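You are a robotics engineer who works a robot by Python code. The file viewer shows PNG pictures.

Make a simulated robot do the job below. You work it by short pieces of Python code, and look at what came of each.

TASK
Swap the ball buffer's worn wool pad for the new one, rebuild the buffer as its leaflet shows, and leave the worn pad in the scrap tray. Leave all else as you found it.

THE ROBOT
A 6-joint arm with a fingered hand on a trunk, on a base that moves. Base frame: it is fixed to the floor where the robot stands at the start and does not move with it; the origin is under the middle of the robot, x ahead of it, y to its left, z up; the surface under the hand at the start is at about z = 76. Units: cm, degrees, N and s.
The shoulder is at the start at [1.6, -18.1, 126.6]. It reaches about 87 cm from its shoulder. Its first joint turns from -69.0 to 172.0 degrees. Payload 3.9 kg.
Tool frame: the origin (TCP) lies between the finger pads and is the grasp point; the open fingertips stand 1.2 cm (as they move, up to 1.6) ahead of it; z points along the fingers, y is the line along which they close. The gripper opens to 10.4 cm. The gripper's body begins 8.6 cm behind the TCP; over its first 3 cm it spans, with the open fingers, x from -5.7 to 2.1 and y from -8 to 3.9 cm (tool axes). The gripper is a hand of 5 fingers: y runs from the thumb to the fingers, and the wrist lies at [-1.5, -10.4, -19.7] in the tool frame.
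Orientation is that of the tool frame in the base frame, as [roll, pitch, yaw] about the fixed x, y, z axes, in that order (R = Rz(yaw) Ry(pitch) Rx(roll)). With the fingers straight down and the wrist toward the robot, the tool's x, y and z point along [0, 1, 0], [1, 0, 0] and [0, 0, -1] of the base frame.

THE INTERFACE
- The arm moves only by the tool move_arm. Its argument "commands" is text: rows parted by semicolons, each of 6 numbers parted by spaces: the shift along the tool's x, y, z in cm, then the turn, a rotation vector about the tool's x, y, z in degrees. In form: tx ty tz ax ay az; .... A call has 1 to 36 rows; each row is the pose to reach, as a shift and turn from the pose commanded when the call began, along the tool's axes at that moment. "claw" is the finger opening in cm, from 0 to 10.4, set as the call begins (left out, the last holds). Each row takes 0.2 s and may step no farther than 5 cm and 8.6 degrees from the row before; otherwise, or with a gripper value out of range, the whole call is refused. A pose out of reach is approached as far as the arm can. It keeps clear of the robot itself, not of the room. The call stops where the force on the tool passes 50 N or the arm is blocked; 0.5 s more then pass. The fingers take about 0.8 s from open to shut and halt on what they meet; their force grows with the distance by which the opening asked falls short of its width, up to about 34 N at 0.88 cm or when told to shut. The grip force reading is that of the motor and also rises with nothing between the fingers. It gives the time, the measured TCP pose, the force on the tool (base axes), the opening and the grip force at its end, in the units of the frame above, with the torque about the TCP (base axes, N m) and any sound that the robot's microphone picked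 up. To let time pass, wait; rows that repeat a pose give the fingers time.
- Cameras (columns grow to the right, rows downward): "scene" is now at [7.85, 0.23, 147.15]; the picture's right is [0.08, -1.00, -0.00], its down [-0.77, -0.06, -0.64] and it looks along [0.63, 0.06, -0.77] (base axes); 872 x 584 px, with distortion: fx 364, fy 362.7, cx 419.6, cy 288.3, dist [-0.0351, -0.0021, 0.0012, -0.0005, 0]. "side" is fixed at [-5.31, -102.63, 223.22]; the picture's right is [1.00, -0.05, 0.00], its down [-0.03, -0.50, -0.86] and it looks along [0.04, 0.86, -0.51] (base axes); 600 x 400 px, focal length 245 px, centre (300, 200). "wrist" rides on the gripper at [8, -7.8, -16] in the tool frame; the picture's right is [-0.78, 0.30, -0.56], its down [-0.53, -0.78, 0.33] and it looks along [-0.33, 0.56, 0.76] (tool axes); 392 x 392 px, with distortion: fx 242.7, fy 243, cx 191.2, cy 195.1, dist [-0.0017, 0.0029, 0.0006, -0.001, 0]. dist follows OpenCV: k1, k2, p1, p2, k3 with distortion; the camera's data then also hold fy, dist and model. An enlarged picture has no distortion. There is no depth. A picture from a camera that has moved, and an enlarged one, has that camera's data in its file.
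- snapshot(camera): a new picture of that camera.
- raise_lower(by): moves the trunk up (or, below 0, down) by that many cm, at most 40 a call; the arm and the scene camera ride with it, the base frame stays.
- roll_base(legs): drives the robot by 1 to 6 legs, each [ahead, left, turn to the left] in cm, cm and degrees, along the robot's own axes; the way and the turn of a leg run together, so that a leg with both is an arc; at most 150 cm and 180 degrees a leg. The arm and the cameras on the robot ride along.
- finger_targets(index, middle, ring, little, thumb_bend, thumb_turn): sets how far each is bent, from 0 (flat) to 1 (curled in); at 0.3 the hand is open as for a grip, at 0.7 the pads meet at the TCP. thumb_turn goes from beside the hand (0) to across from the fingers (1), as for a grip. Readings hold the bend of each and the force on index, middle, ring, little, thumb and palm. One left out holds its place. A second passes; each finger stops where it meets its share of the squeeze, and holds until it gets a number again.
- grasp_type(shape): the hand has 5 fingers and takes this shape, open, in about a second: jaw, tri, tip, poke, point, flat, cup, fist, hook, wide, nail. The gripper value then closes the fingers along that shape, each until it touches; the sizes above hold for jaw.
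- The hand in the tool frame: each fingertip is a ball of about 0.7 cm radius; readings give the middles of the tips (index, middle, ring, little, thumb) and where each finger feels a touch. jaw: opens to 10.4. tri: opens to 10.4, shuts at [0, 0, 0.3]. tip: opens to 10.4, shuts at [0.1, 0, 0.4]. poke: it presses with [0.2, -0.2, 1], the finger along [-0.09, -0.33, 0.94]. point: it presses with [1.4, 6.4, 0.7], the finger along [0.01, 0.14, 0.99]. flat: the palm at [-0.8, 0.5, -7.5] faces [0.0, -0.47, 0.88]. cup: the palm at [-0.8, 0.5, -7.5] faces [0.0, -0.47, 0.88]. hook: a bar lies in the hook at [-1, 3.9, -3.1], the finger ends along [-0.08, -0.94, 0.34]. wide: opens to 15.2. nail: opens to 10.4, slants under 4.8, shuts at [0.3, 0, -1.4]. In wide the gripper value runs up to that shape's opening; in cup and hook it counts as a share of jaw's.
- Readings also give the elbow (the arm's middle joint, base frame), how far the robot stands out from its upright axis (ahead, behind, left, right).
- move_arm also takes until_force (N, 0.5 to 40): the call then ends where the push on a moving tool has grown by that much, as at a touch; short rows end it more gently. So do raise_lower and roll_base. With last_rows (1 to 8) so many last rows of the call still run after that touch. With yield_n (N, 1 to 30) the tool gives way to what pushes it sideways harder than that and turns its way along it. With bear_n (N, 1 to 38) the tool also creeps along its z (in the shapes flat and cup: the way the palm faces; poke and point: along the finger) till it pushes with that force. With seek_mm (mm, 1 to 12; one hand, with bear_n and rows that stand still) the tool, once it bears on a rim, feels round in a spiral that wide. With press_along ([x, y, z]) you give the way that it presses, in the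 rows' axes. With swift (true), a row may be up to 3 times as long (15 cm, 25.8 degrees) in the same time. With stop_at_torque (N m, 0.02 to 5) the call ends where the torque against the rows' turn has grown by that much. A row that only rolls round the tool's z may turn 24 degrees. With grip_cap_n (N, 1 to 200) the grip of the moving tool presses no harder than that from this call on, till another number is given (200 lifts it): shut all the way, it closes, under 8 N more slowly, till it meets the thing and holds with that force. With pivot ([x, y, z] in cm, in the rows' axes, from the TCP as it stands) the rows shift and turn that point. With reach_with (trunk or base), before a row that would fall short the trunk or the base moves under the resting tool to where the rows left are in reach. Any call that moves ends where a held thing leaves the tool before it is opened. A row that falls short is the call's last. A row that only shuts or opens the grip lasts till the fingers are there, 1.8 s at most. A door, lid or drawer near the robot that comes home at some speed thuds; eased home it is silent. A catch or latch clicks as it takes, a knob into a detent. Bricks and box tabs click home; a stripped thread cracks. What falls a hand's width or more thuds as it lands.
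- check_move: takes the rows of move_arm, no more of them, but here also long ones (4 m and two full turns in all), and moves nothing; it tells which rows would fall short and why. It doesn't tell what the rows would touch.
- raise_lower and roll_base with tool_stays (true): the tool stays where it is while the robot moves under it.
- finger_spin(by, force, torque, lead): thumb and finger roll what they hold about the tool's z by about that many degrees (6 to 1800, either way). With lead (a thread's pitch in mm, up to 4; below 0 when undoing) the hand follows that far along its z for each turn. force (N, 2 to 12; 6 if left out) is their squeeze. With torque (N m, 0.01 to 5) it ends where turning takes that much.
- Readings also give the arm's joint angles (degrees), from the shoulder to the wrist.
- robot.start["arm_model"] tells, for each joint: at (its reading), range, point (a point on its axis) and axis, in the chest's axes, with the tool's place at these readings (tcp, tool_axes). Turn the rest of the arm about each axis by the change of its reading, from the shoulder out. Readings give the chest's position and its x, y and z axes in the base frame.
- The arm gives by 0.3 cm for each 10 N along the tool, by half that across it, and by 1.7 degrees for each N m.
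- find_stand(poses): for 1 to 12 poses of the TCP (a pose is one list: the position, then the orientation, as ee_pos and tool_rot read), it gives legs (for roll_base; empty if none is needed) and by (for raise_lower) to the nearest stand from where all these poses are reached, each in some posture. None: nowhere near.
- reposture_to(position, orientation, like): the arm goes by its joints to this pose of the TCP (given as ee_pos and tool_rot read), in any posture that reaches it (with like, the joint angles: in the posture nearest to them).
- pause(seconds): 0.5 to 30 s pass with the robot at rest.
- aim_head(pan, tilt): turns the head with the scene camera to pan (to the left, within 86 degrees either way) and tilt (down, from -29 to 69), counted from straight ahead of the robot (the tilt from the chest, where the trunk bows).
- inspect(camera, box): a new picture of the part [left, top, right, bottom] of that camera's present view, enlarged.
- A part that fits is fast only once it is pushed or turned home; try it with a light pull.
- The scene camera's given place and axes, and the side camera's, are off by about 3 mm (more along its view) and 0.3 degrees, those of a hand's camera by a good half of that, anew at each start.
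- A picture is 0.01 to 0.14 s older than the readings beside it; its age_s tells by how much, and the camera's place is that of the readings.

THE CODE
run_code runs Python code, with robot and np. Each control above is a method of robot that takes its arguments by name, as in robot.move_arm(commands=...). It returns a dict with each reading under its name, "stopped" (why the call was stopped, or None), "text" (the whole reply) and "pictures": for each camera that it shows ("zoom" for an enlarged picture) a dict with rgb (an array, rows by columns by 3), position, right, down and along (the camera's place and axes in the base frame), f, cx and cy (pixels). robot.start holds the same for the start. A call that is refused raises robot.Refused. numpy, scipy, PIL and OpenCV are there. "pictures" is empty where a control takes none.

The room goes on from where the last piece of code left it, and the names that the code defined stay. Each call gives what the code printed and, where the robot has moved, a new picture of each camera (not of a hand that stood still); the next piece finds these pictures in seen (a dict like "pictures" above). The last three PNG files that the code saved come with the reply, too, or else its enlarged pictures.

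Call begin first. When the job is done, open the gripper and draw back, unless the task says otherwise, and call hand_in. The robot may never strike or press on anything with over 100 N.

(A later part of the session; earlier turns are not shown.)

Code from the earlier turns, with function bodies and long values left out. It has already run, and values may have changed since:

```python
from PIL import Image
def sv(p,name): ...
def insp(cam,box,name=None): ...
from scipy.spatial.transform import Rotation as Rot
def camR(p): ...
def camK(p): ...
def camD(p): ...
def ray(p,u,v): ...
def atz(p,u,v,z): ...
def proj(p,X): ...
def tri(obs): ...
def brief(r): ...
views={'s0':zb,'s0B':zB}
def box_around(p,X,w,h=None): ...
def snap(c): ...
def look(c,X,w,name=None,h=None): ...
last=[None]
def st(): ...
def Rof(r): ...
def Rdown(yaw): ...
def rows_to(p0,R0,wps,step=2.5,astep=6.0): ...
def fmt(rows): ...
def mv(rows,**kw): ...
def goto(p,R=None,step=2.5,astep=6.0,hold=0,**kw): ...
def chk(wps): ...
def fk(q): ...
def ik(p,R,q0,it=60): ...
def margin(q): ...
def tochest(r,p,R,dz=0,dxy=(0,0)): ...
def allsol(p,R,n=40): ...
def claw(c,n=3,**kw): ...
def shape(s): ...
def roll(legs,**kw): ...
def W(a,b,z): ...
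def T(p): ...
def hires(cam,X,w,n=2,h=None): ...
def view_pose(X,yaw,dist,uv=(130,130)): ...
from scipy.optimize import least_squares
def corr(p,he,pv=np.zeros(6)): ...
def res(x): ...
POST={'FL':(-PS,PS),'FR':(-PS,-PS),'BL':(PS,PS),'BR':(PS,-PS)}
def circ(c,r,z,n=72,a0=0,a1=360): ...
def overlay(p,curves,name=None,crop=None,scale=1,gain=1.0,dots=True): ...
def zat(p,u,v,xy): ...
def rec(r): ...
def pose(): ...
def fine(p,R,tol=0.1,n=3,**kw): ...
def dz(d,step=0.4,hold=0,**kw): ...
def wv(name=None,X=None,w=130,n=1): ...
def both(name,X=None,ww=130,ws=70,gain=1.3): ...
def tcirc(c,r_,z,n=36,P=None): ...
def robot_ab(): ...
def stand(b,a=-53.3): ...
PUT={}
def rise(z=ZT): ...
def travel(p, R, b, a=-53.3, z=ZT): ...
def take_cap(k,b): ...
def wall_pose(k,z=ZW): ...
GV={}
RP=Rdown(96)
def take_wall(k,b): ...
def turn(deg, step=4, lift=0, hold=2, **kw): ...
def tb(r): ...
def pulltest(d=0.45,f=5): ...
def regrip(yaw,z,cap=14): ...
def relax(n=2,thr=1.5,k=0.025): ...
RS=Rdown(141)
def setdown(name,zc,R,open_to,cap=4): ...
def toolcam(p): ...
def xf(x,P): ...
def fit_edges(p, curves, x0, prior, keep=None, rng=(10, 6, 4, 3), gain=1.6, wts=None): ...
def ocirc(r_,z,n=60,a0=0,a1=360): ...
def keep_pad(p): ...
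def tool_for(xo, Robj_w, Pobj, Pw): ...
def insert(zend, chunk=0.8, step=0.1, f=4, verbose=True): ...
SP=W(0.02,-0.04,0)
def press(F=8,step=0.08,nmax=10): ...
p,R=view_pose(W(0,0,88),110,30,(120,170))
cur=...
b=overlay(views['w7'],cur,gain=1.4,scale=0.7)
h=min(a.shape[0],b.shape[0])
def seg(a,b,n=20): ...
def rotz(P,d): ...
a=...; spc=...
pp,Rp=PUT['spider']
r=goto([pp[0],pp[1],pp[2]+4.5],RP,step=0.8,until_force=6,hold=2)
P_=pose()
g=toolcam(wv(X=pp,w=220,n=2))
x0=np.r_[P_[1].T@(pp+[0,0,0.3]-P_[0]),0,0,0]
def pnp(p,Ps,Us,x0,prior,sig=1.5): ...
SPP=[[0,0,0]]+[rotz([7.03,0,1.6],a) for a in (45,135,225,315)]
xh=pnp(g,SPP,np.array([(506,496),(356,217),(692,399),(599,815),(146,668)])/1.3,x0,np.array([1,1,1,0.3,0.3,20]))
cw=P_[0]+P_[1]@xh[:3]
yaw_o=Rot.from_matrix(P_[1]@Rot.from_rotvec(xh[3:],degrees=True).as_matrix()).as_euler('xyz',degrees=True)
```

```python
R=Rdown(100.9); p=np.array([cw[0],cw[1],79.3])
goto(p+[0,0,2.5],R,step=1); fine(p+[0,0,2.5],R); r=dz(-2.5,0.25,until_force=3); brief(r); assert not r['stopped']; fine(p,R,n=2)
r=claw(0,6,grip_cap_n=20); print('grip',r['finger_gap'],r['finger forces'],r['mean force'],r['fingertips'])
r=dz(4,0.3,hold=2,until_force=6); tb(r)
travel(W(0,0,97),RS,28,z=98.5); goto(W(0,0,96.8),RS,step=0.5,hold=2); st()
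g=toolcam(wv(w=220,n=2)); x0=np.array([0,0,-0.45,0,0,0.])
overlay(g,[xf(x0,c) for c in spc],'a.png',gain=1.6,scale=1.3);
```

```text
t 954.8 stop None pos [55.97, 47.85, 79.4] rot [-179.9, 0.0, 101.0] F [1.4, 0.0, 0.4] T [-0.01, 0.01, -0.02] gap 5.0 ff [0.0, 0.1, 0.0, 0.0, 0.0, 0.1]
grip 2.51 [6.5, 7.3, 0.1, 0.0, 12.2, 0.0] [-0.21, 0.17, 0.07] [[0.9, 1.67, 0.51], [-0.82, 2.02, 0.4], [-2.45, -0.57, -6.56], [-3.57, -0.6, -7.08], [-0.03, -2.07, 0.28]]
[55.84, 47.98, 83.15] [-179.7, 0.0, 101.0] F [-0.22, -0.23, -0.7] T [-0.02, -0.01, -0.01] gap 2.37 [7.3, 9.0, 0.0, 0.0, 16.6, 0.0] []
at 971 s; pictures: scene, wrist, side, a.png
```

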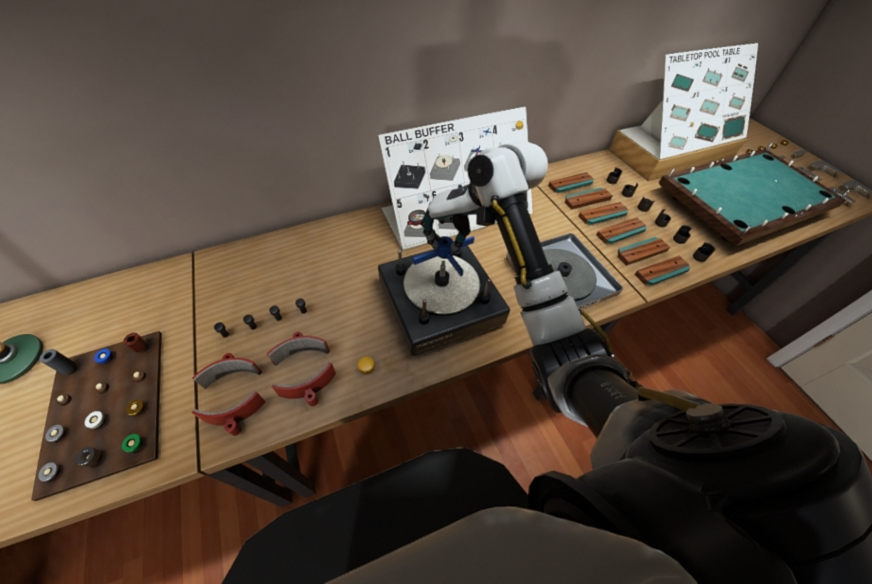

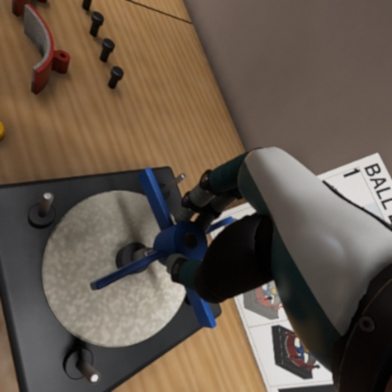

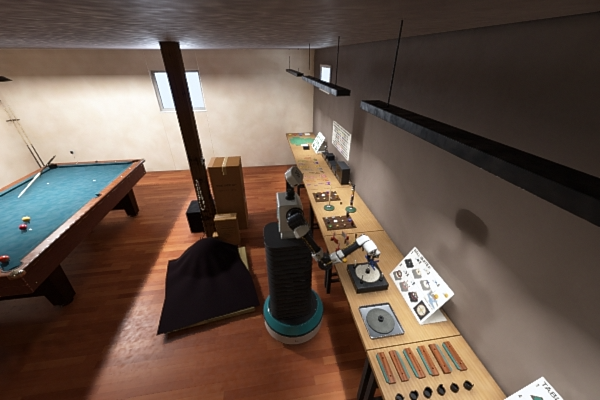

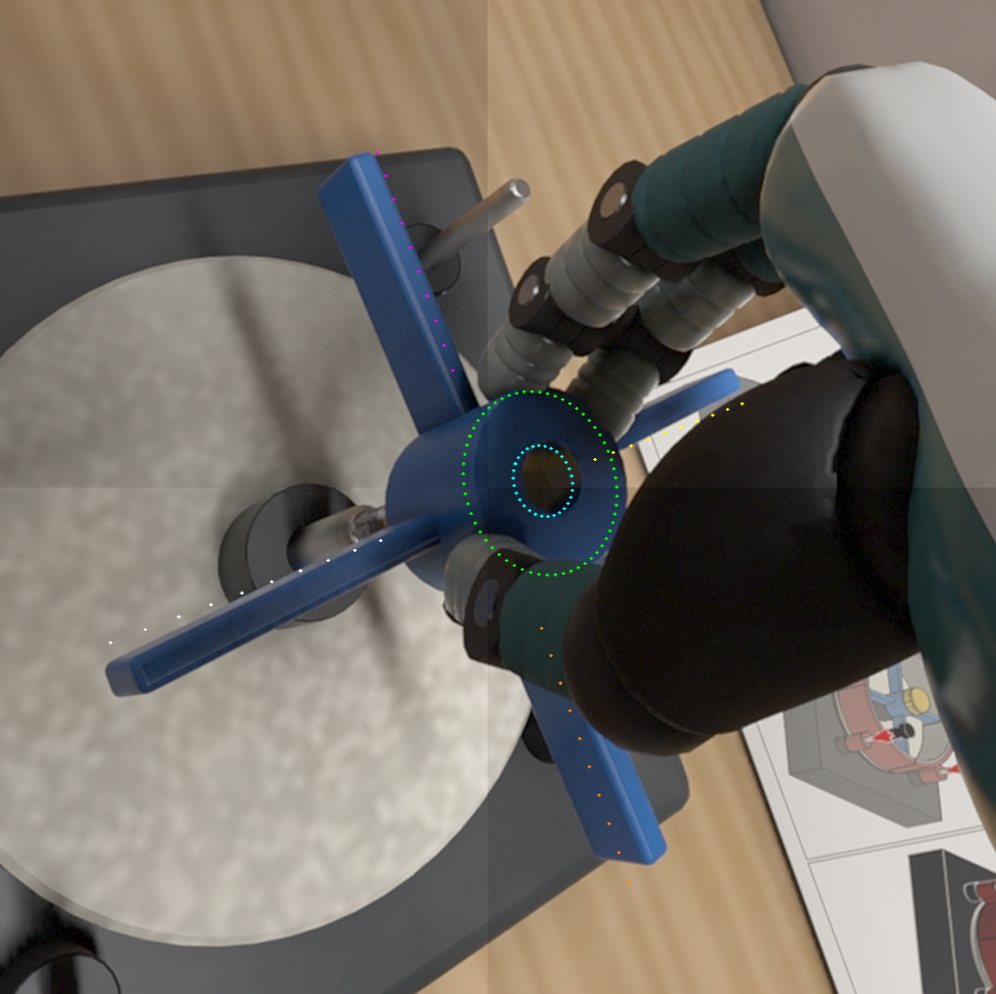

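```python
xo=pnp(g,SPP,np.array([(552,480),(364,158),(733,375),(656,855),(138,676)])/1.3,x0,np.array([1,1,0.3,5,5,20]))
p,R=tool_for(xo,Rdown(141),[0,0,3.35],[SP[0],SP[1],92.5]); print(p,Rot.from_matrix(R).as_euler('xyz',degrees=True))
goto(p+[0,0,0.8],R,step=0.5,astep=2); dz(-0.8,0.15); fine(p,R,tol=0.08,n=4); print(pose()[0]-p)
both('a.png',X=W(0,0,93),ww=200,ws=70)
r=insert(89.6)
both('b.png',X=W(0,0,90),ww=200,ws=70);
```

```text
pnp [-0.19  0.14 -0.38 -0.41  0.57 -4.91] sd [0.03 0.02 0.05 0.43 0.43 0.17] res [-0.5 -0.9 -1.8 -1.3  1.5  2.3 -0.6 -0.3  1.3  0.5]
[50.99 25.62 95.47] [-179.61    0.59  136.09]
[0.16 0.03 0.01]
[51.14, 25.81, 94.65] [-179.6, 0.1, 136.4] F [0.07, -0.13, -0.49] T [-0.01, 0.01, -0.02] gap 2.29 [9.0, 9.2, 0.0, 0.0, 16.5, 0.0] []
[51.05, 25.88, 93.94] [-179.6, 0.0, 136.2] F [0.12, -0.17, -0.73] T [0.0, 0.02, -0.01] gap 2.28 [10.9, 10.5, 0.1, 0.0, 17.6, 0.0] []
STOP stopped in row 8: the force on the tool changed by as much as was asked; the commanded pose now lies on the row's line, as far along as the tool got
[51.26, 25.76, 93.5] [-179.6, 0.1, 136.5] F [-0.4, 0.8, 0.0] T [0.0, 0.03, 0.0] gap 2.34 [8.6, 9.4, 0.0, 0.1, 16.3, 0.1] []
at 983 s; pictures: scene, wrist, side, a.png, b.png
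```

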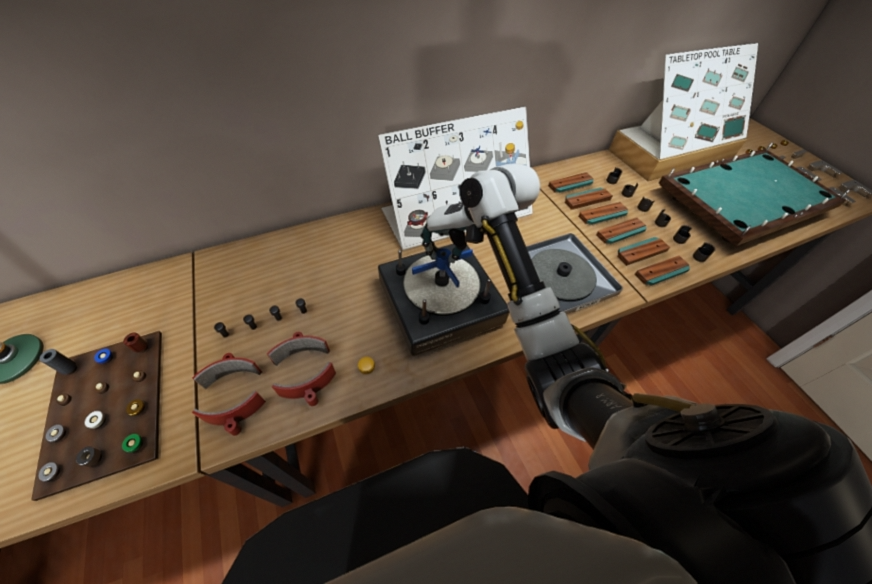

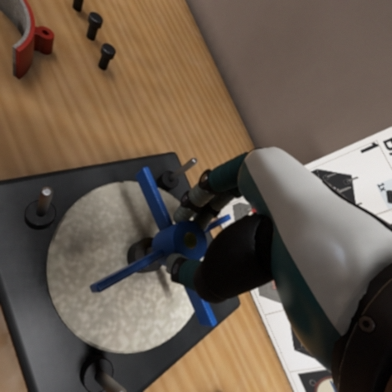

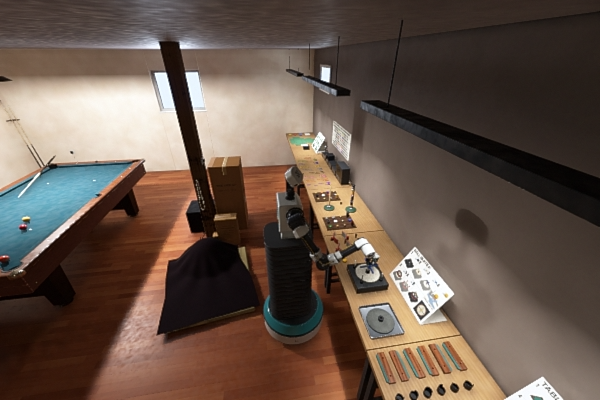

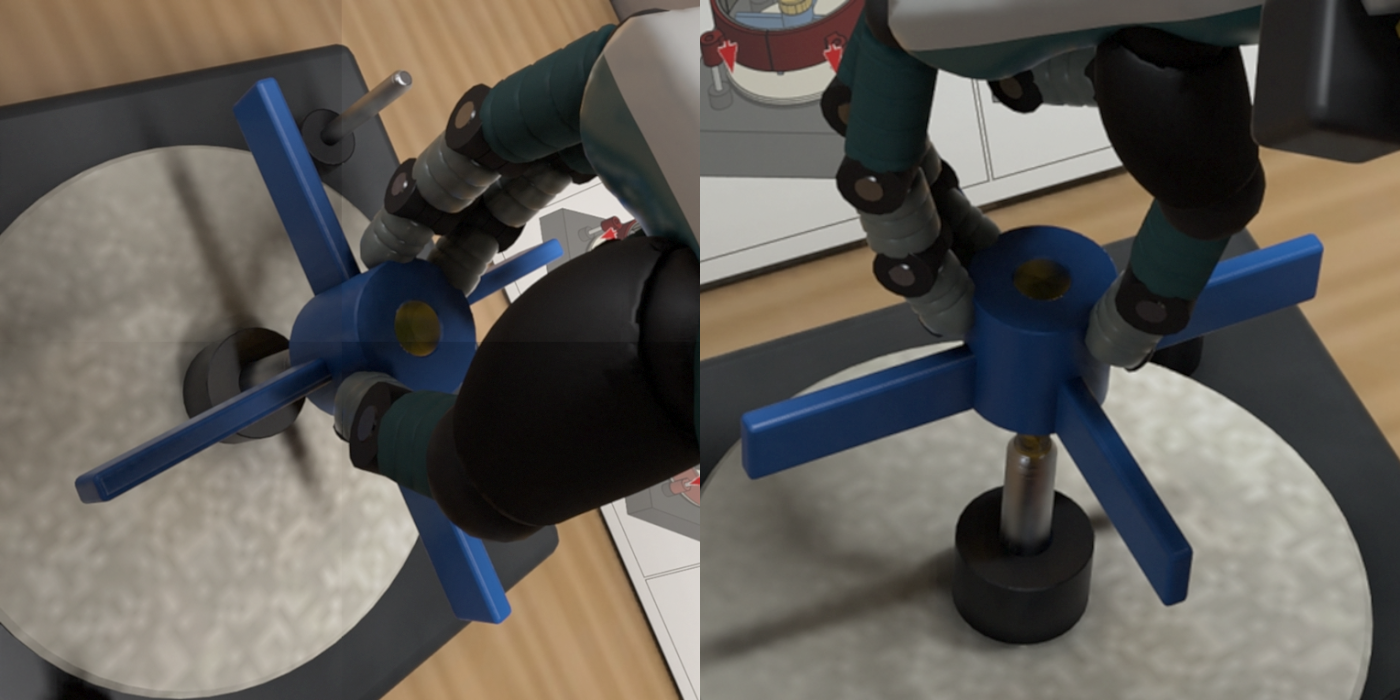

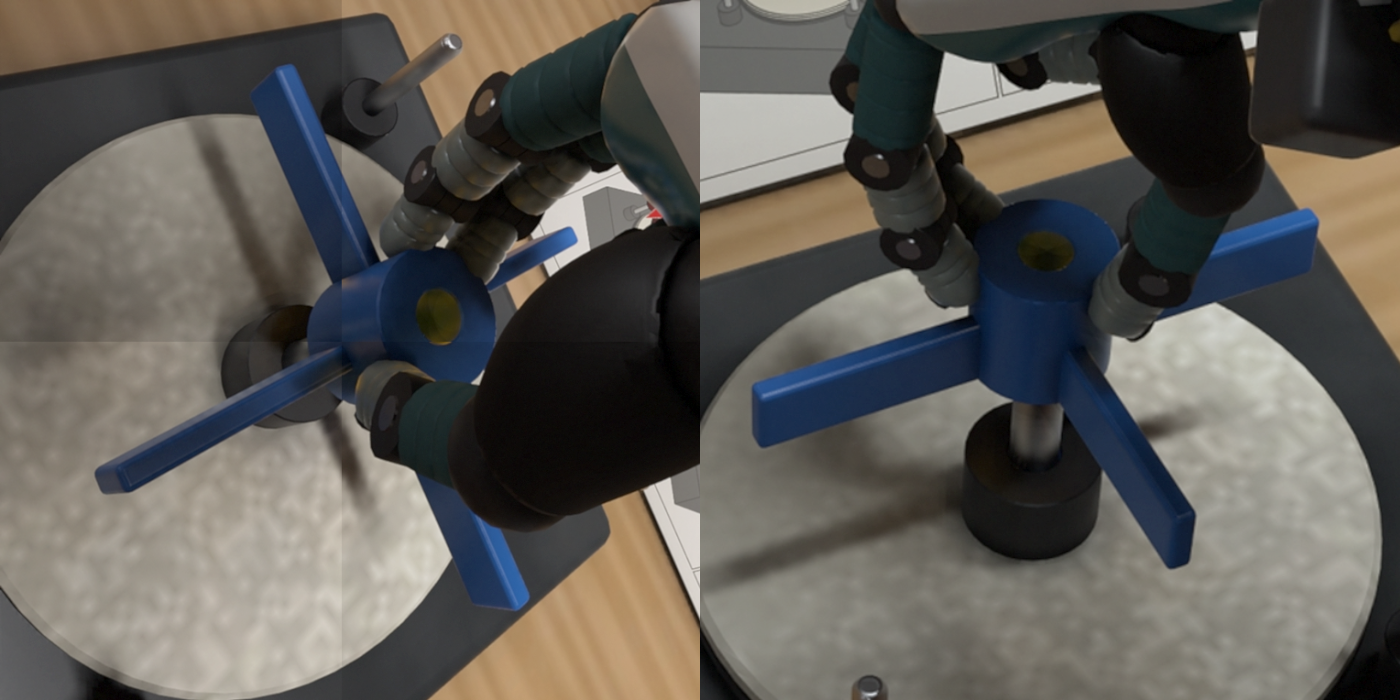

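```python
def dxyz(d,n=3,**kw):
    R=Rof(last[0]); r=mv([np.r_[R.T@np.array(d,float),0,0,0]]*n,**kw)
    if r['stopped']: print('STOP',r['stopped'])
    return r
pc,_=pose(); print(pc-p)
r=dxyz([p[0]-pc[0],p[1]-pc[1],0.1]); tb(r)
r=insert(89.6)
both('b.png',X=W(0,0,90),ww=200,ws=70);
```

```text
[ 0.25  0.15 -1.98]
[50.81, 25.44, 93.53] [-179.6, 0.1, 136.3] F [-0.31, -0.25, -0.41] T [0.0, -0.02, 0.01] gap 2.3 [8.1, 9.5, 0.0, 0.0, 16.3, 0.0] []
[50.88, 25.67, 92.74] [-179.8, 0.2, 136.4] F [0.88, 2.31, 0.19] T [0.06, -0.02, -0.01] gap 2.3 [9.7, 9.8, 0.0, 0.0, 15.6, 0.0] []
[50.93, 25.62, 91.99] [-179.6, 0.0, 136.4] F [0.89, 1.31, 0.15] T [0.05, 0.01, -0.01] gap 2.3 [9.3, 9.7, 0.1, 0.0, 15.8, 0.0] []
[50.82, 25.79, 91.19] [-179.6, 0.1, 136.2] F [0.04, -0.24, -0.1] T [0.02, -0.03, 0.03] gap 2.32 [8.1, 9.4, 0.1, 0.1, 16.4, 0.0] []
[50.89, 25.72, 90.31] [-179.5, 0.0, 136.4] F [-0.84, 1.15, 0.16] T [0.03, -0.03, -0.05] gap 2.31 [8.5, 9.6, 0.0, 0.0, 16.7, 0.0] []
STOP stopped in row 8: the force on the tool changed by as much as was asked; the commanded pose now lies on the row's line, as far along as the tool got
[50.79, 25.64, 90.0] [-179.6, 0.1, 136.3] F [0.0, 0.0, 0.4] T [0.0, 0.0, -0.02] gap 2.29 [8.2, 10.6, 0.1, 0.1, 17.5, 0.0] []
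at 997 s; pictures: scene, wrist, side, b.png
```

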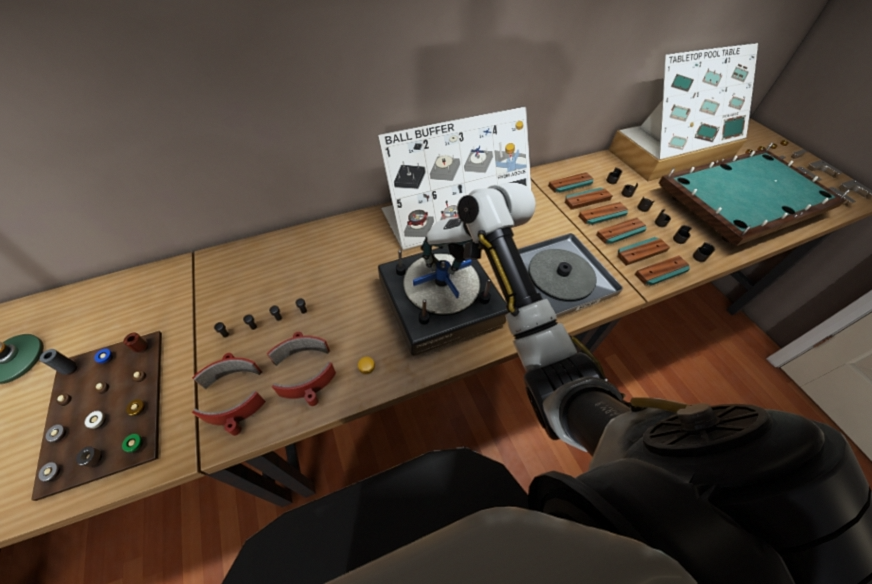

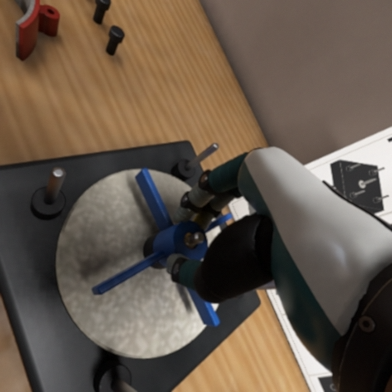

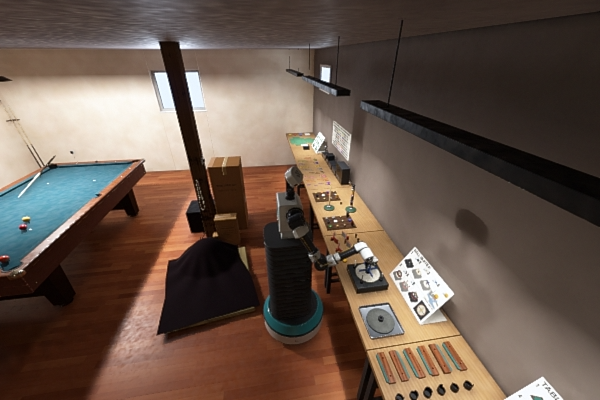

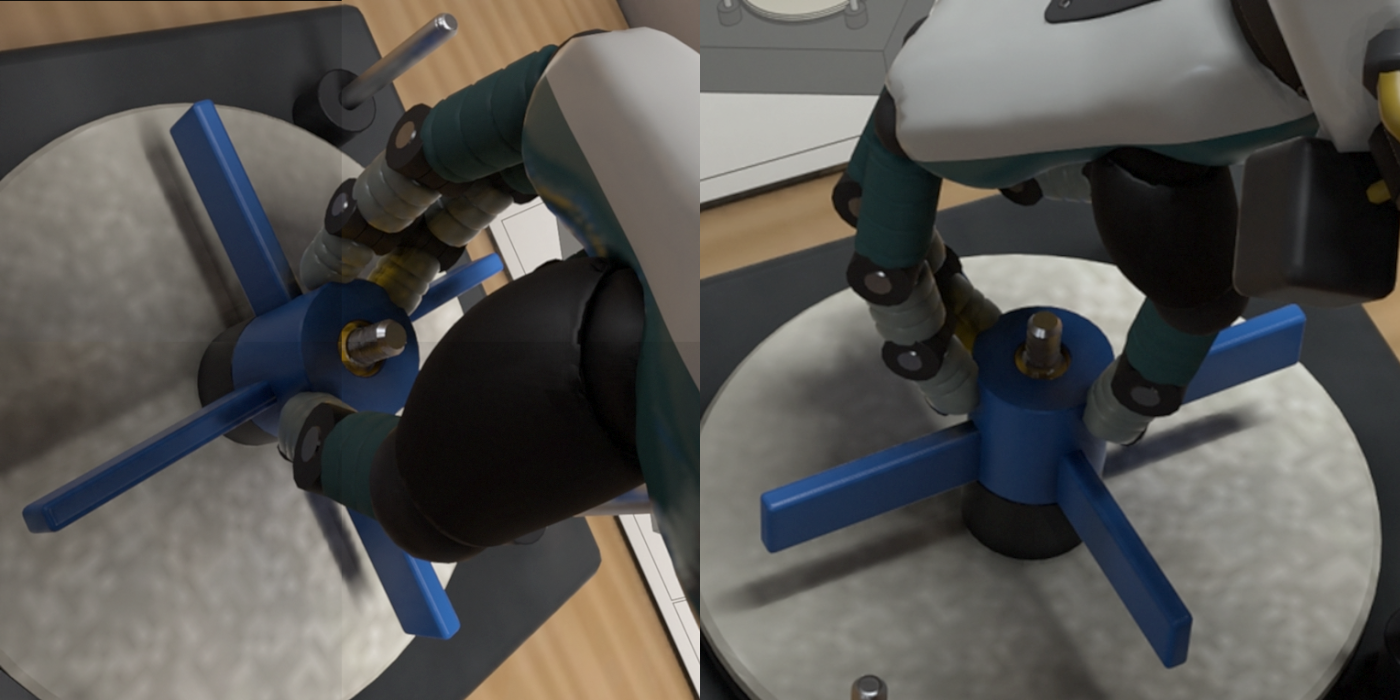

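```python
r=turn(-1.5,0.5); r=press(7); dz(0.3,0.15); claw(0,3,grip_cap_n=4); r=claw(5,5); tb(r)
r=dz(6,0.4,until_force=3); assert not r['stopped']
p,R=view_pose(W(0,0,88),110,30,(120,170)); goto([last[0]['ee_pos'][0],last[0]['ee_pos'][1],p[2]],None); r=goto(p,R,hold=3); st()
views['w8']=hires('wrist',W(0,0,88),220,3)
cur=[circ(SP,1.62,90.55,48),circ(SP,0.25,91.76,12)]+[seg(W(2*a,2*b,88.97),W(7.05*a,7.05*b,88.97)) for a,b in ((1,0),(0,1),(-1,0),(0,-1))]
overlay(views['w8'],cur,'a.png',gain=1.4);
```

```text
[50.81, 25.64, 89.98] [-179.5, 0.4, 134.5] F [0.12, 0.78, 2.07] T [0.04, -0.02, 0.03] gap 2.29 [9.0, 10.2, 0.1, 0.1, 16.6, 0.1] []
[50.82, 25.65, 89.97] [-179.5, 0.4, 134.6] F [-0.25, 0.28, 3.69] T [0.02, 0.0, -0.01] gap 2.29 [8.6, 9.9, 0.1, 0.0, 17.3, 0.0] []
[50.82, 25.65, 89.97] [-179.5, 0.4, 134.6] F [-0.75, 0.16, 3.37] T [0.0, -0.03, 0.04] gap 2.29 [8.6, 9.9, 0.1, 0.0, 17.1, 0.0] []
[50.82, 25.64, 89.96] [-179.6, 0.4, 134.8] F [-0.37, 0.66, 4.98] T [0.04, -0.04, 0.03] gap 2.3 [9.0, 10.2, 0.1, 0.0, 17.1, 0.0] []
[50.81, 25.66, 90.03] [-179.7, 0.4, 134.7] F [-0.96, 0.92, 6.84] T [0.04, -0.02, 0.02] gap 2.3 [9.2, 10.2, 0.0, 0.0, 17.2, 0.1] []
[50.81, 25.66, 90.02] [-179.7, 0.5, 134.7] F [-0.76, 1.25, 8.4] T [0.01, -0.03, 0.03] gap 2.3 [9.3, 10.2, 0.0, 0.1, 17.5, 0.0] []
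[50.91, 25.72, 90.05] [-179.4, 0.3, 134.6] F [0.05, 0.26, 0.2] T [0.0, 0.02, -0.01] gap 4.98 [0.0, 0.1, 0.0, 0.0, 0.0, 0.1] []
at 1014 s; pictures: scene, wrist, side, a.png
```

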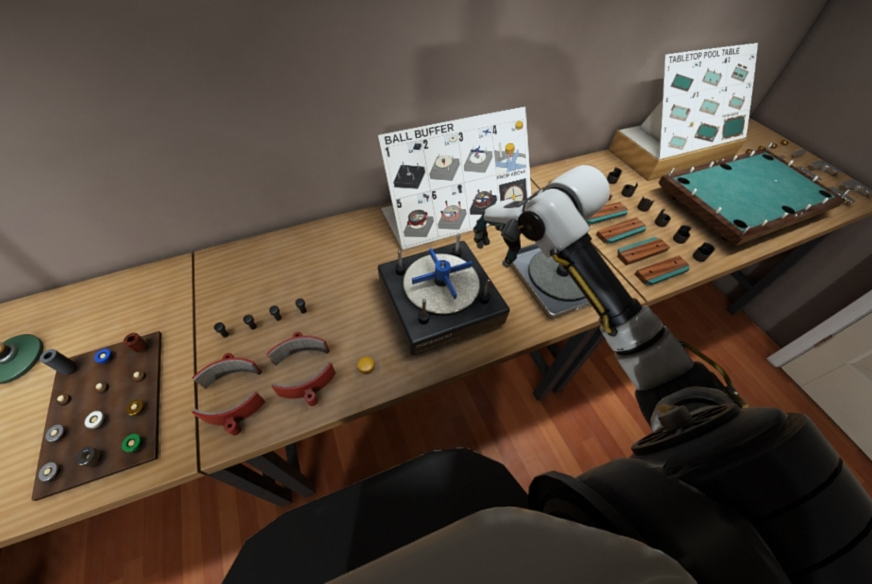

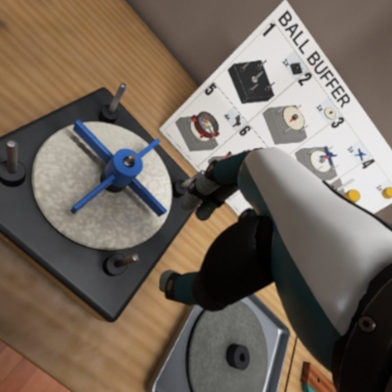

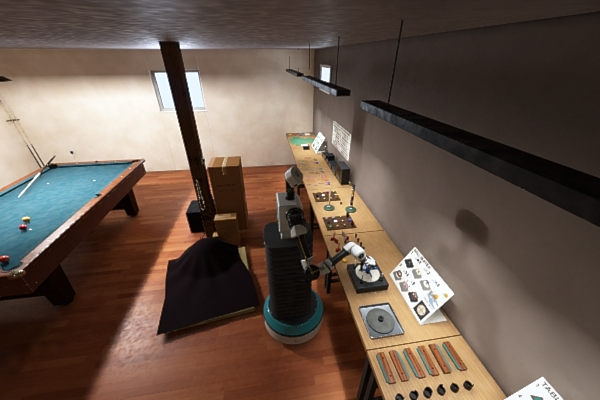

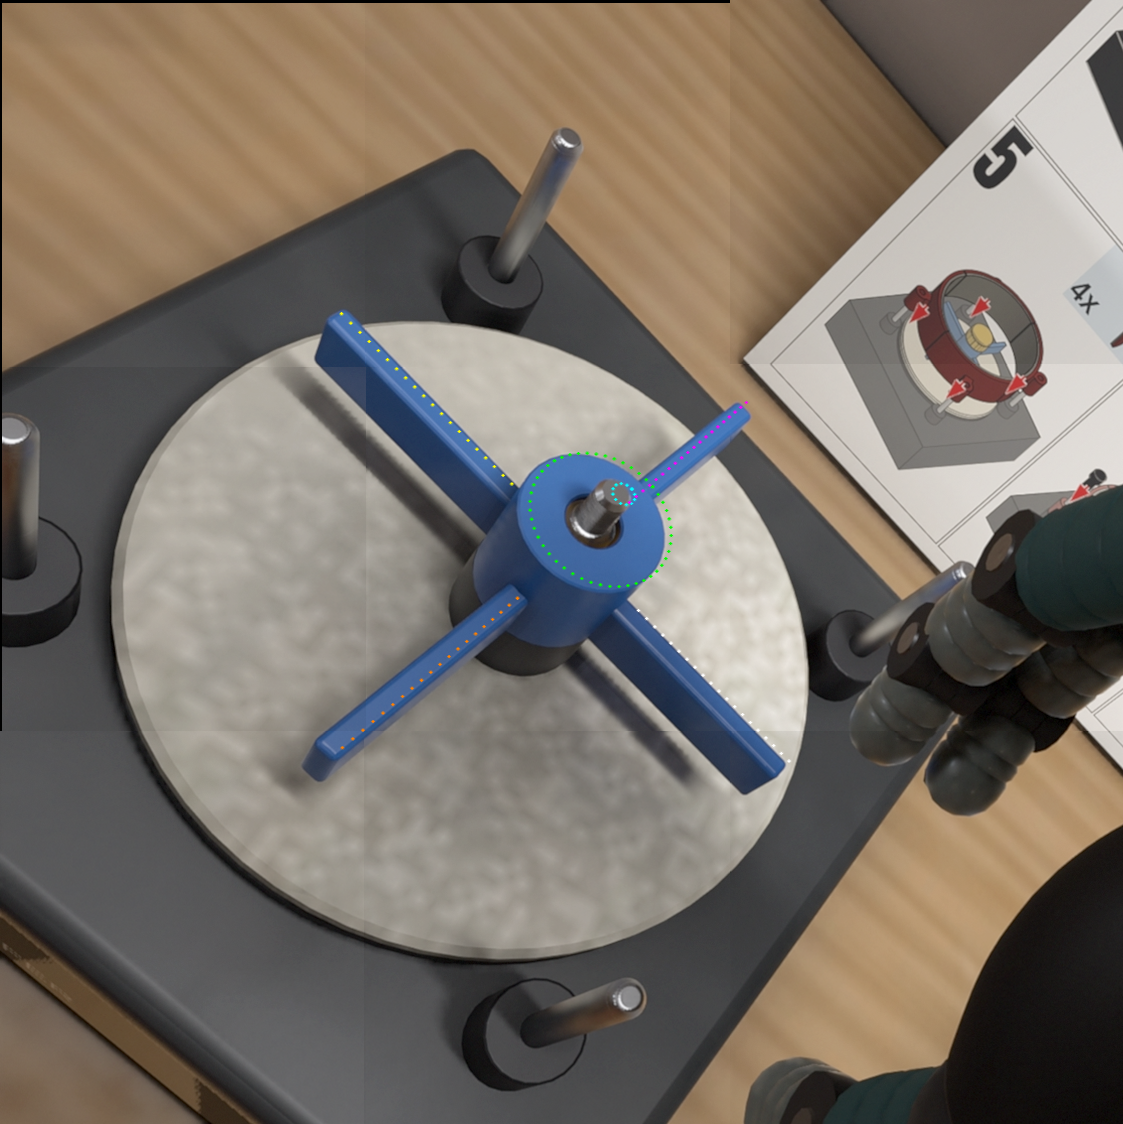

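```python
pp,Rp=PUT['nut']
claw(5.2,1); travel(pp,RP,48,a=-56,z=98); r=goto([pp[0],pp[1],pp[2]+3.5],RP,step=0.8,until_force=6,hold=2); st()
P_=pose(); g=toolcam(wv(X=pp,w=120,n=2))
nutc=[ocirc(1.76,0.25,60),ocirc(1.76,1.7,60)]
x0=np.r_[P_[1].T@(np.array([pp[0],pp[1],78.1])-P_[0]),0,0,0]
overlay(g,[xf(x0,c) for c in nutc],'a.png',gain=1.5,scale=1.2); print(x0,pp)
```

```text
[0.01 0.21 2.85 0.   0.   0.  ] [38.92 46.52 77.53]
at 1028 s; pictures: scene, wrist, side, a.png
```

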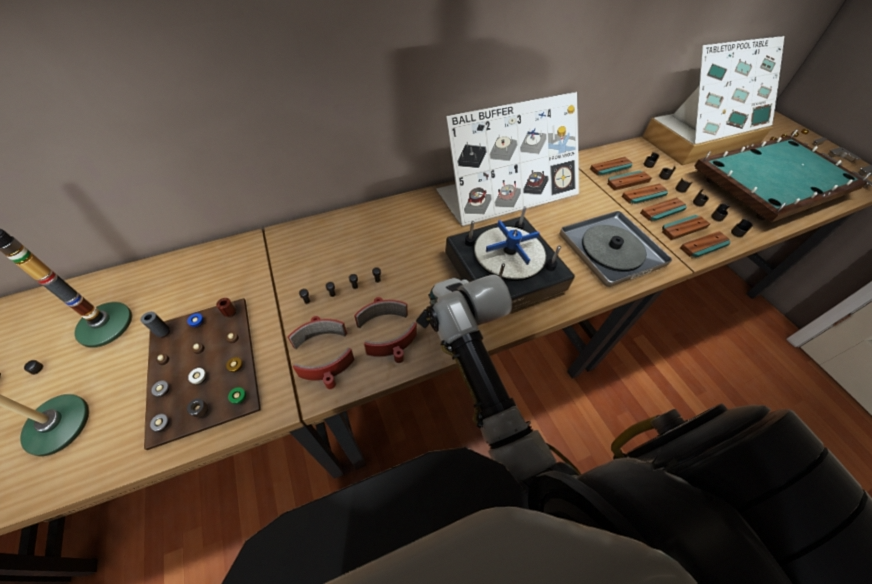

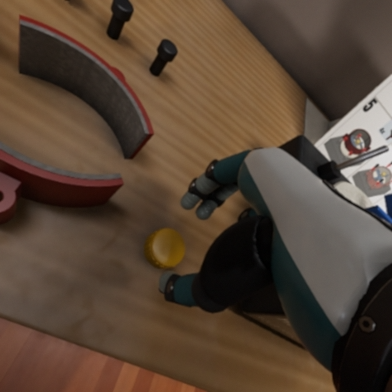

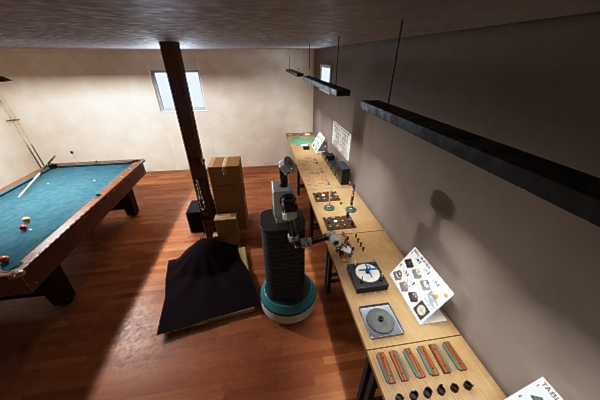

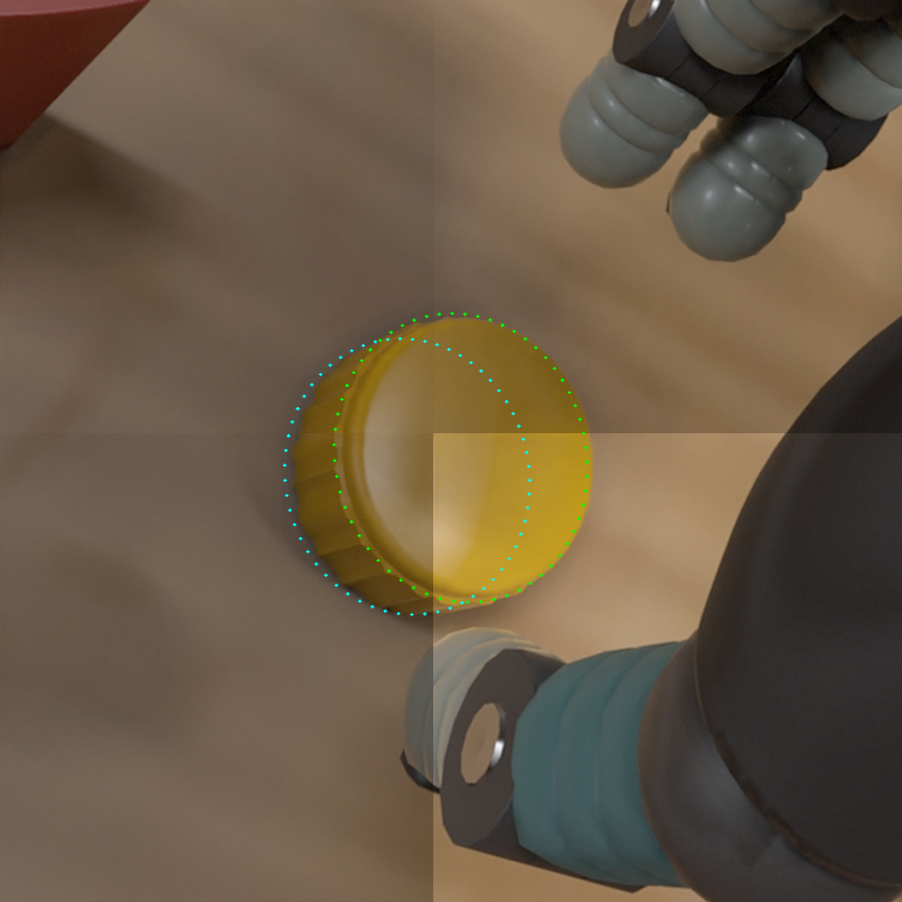

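```python
cw=P_[0]+P_[1]@(x0[:3]+[-0.07,0.01,0]); p=np.array([cw[0],cw[1],77.58])
goto(p+[0,0,2.0],RP,step=0.6); fine(p+[0,0,2.0],RP); r=dz(-2.0,0.2,until_force=3); brief(r); fine(p,RP,n=2,until_force=4)
r=claw(0,6,grip_cap_n=18); print('grip',r['finger_gap'],r['finger forces'],r['mean force'],r['fingertips'])
P_g=pose(); GV['nut_grip']=wv(w=120,n=2); print(P_g[0]-p)
r=dz(4,0.3,hold=2,until_force=6); tb(r)
RN=Rdown(160)
travel(W(0,0,97),RN,30,z=98); goto(W(0,0,95.2),RN,step=0.5,hold=2); st()
GV['nut_over']=wv(w=120,n=2)
x0=np.r_[P_g[1].T@(np.array([cw[0],cw[1],78.1])-P_g[0]),0,0,0]; print(x0)
ims=[overlay(toolcam(GV[n]),[xf(x0,c) for c in nutc],gain=1.6) for n in ('nut_grip','nut_over')];h=min(i.shape[0] for i in ims)
Image.fromarray(np.hstack([i[:h] for i in ims])).save('a.png')
```

```text
t 1033.8 stop None pos [38.94, 46.43, 77.37] rot [-179.9, 0.1, 96.1] F [-0.5, 0.6, 0.4] T [-0.02, 0.03, 0.01] gap 5.17 ff [0.1, 0.1, 0.1, 0.0, 0.1, 0.1]
grip 2.5 [7.9, 8.1, 0.1, 0.0, 16.7, 0.1] [0.02, 0.07, 0.18] [[0.85, 1.81, 0.38], [-0.82, 2.1, 0.31], [-2.37, -0.68, -6.38], [-3.6, -0.68, -6.85], [0.09, -2.17, 0.35]]
[-0.03 -0.06 -0.08]
[39.04, 46.47, 81.55] [179.8, 0.1, 96.2] F [-0.64, -0.07, -0.16] T [0.01, -0.02, 0.03] gap 2.48 [8.0, 8.3, 0.0, 0.0, 17.1, 0.0] []
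[ 0.06  0.04 -0.6   0.    0.    0.  ]
at 1052 s; pictures: scene, wrist, side, a.png
```

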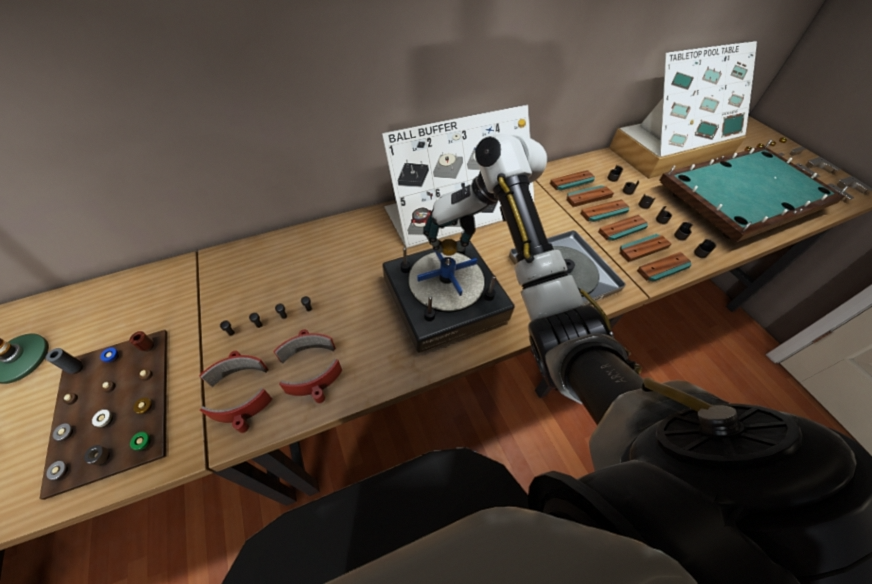

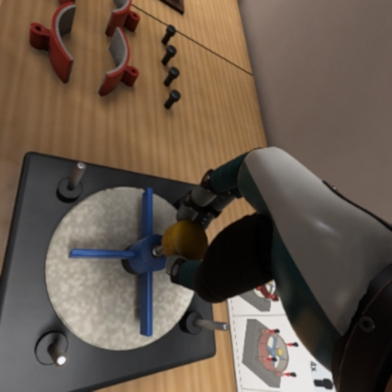

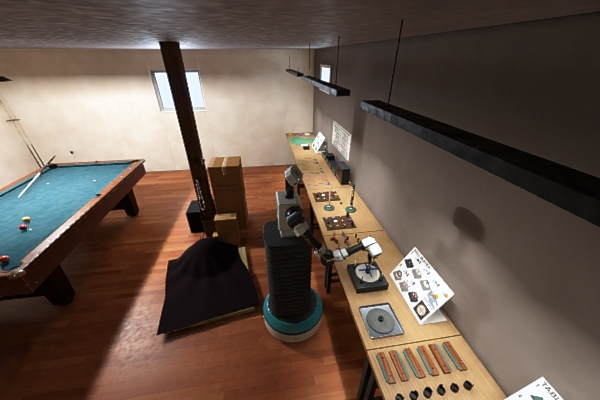

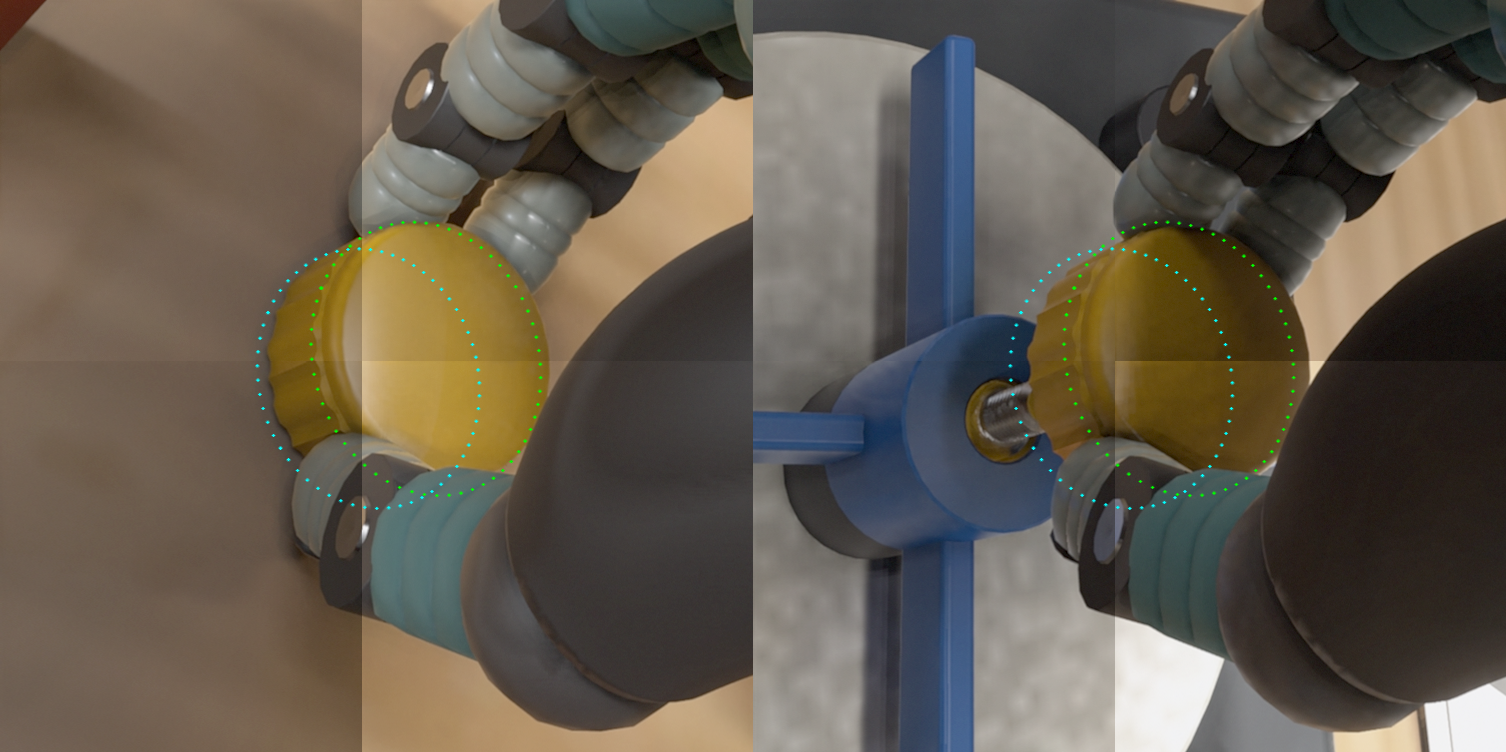

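```python
g=toolcam(GV['nut_over']); P_=pose()
def keep_box(*boxes): return lambda u: any(b[0]<u[0]<b[2] and b[1]<u[1]<b[3] for b in boxes)
xa=fit_edges(g,[ocirc(1.72,0.2,120)],x0+[-0.2,0,0,0,0,0],np.array([.3,.3,.03,.3,.3,.01]),keep_box((400,200,570,400)),rng=(8,5,3))
xb=fit_edges(g,[ocirc(1.72,1.7,120)],x0+[-0.2,0,0,0,0,0],np.array([.3,.3,.03,.3,.3,.01]),keep_box((250,240,345,450)),rng=(8,5,3))
o,d=ray(g,252,421); zt=P_[0][2]-90.55; s_t=o+d*(zt-o[2])/d[2]; print('stud in tool',s_t,'world',T(P_[0]+P_[1]@s_t))
overlay(g,[xf(xa,ocirc(1.72,0.2,60)),xf(xb,ocirc(1.72,1.7,60)),ocirc(0.62,0,24)+s_t,ocirc(1.62,0,48)+s_t],'a.png',gain=1.6);
```

```text
fit [-0.19  0.16 -0.6  -0.02 -0.01  0.  ] sd [0.02 0.02 0.03 0.3  0.29 0.01] n 43 med|e| 0.43
fit [-0.14  0.16 -0.6  -0.03  0.02 -0.  ] sd [0.01 0.02 0.03 0.3  0.3  0.01] n 36 med|e| 0.75
stud in tool [ 0.03 -0.03  4.76] world [-0.23  0.04 90.55]
at 1052 s; pictures: a.png
```

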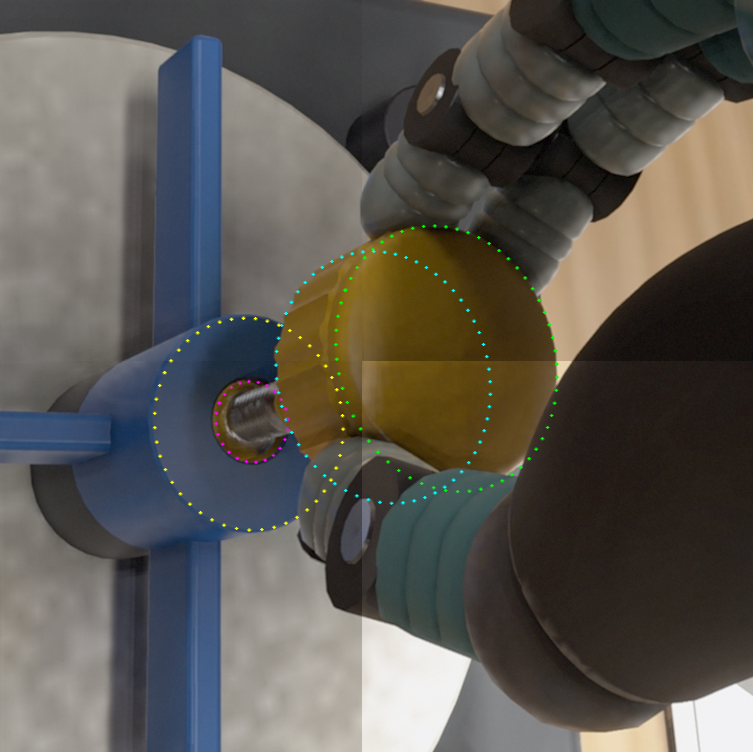

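```python
pt=P_[0]+P_[1]@np.array([0.19,-0.17,0]); print(pt)
r=goto([pt[0],pt[1],93.6],RN,step=0.3); fine([pt[0],pt[1],93.3],RN,tol=0.08,n=3); print(pose()[0])
r=dz(-1.4,0.07,until_force=3); tb(r); r=st(); tb(r); print(pose()[0])
both('a.png',ww=120,ws=50);
```

```text
[50.78 25.59 95.31]
[50.73 25.44 93.31]
STOP stopped in row 9: the force on the tool changed by as much as was asked; the commanded pose now lies on the row's line, as far along as the tool got
[50.72, 25.61, 93.05] [-179.9, 0.2, 159.9] F [-0.4, 0.7, 0.0] T [0.01, 0.01, 0.01] gap 2.39 [8.5, 9.9, 0.1, 0.0, 17.5, 0.0] []
[50.61, 25.49, 92.97] [-179.9, 0.2, 159.9] F [0.02, -0.23, -0.06] T [-0.01, -0.01, 0.01] gap 2.39 [8.4, 9.8, 0.0, 0.1, 17.4, 0.1] []
[50.67 25.44 92.98]
at 1059 s; pictures: scene, wrist, side, a.png
```

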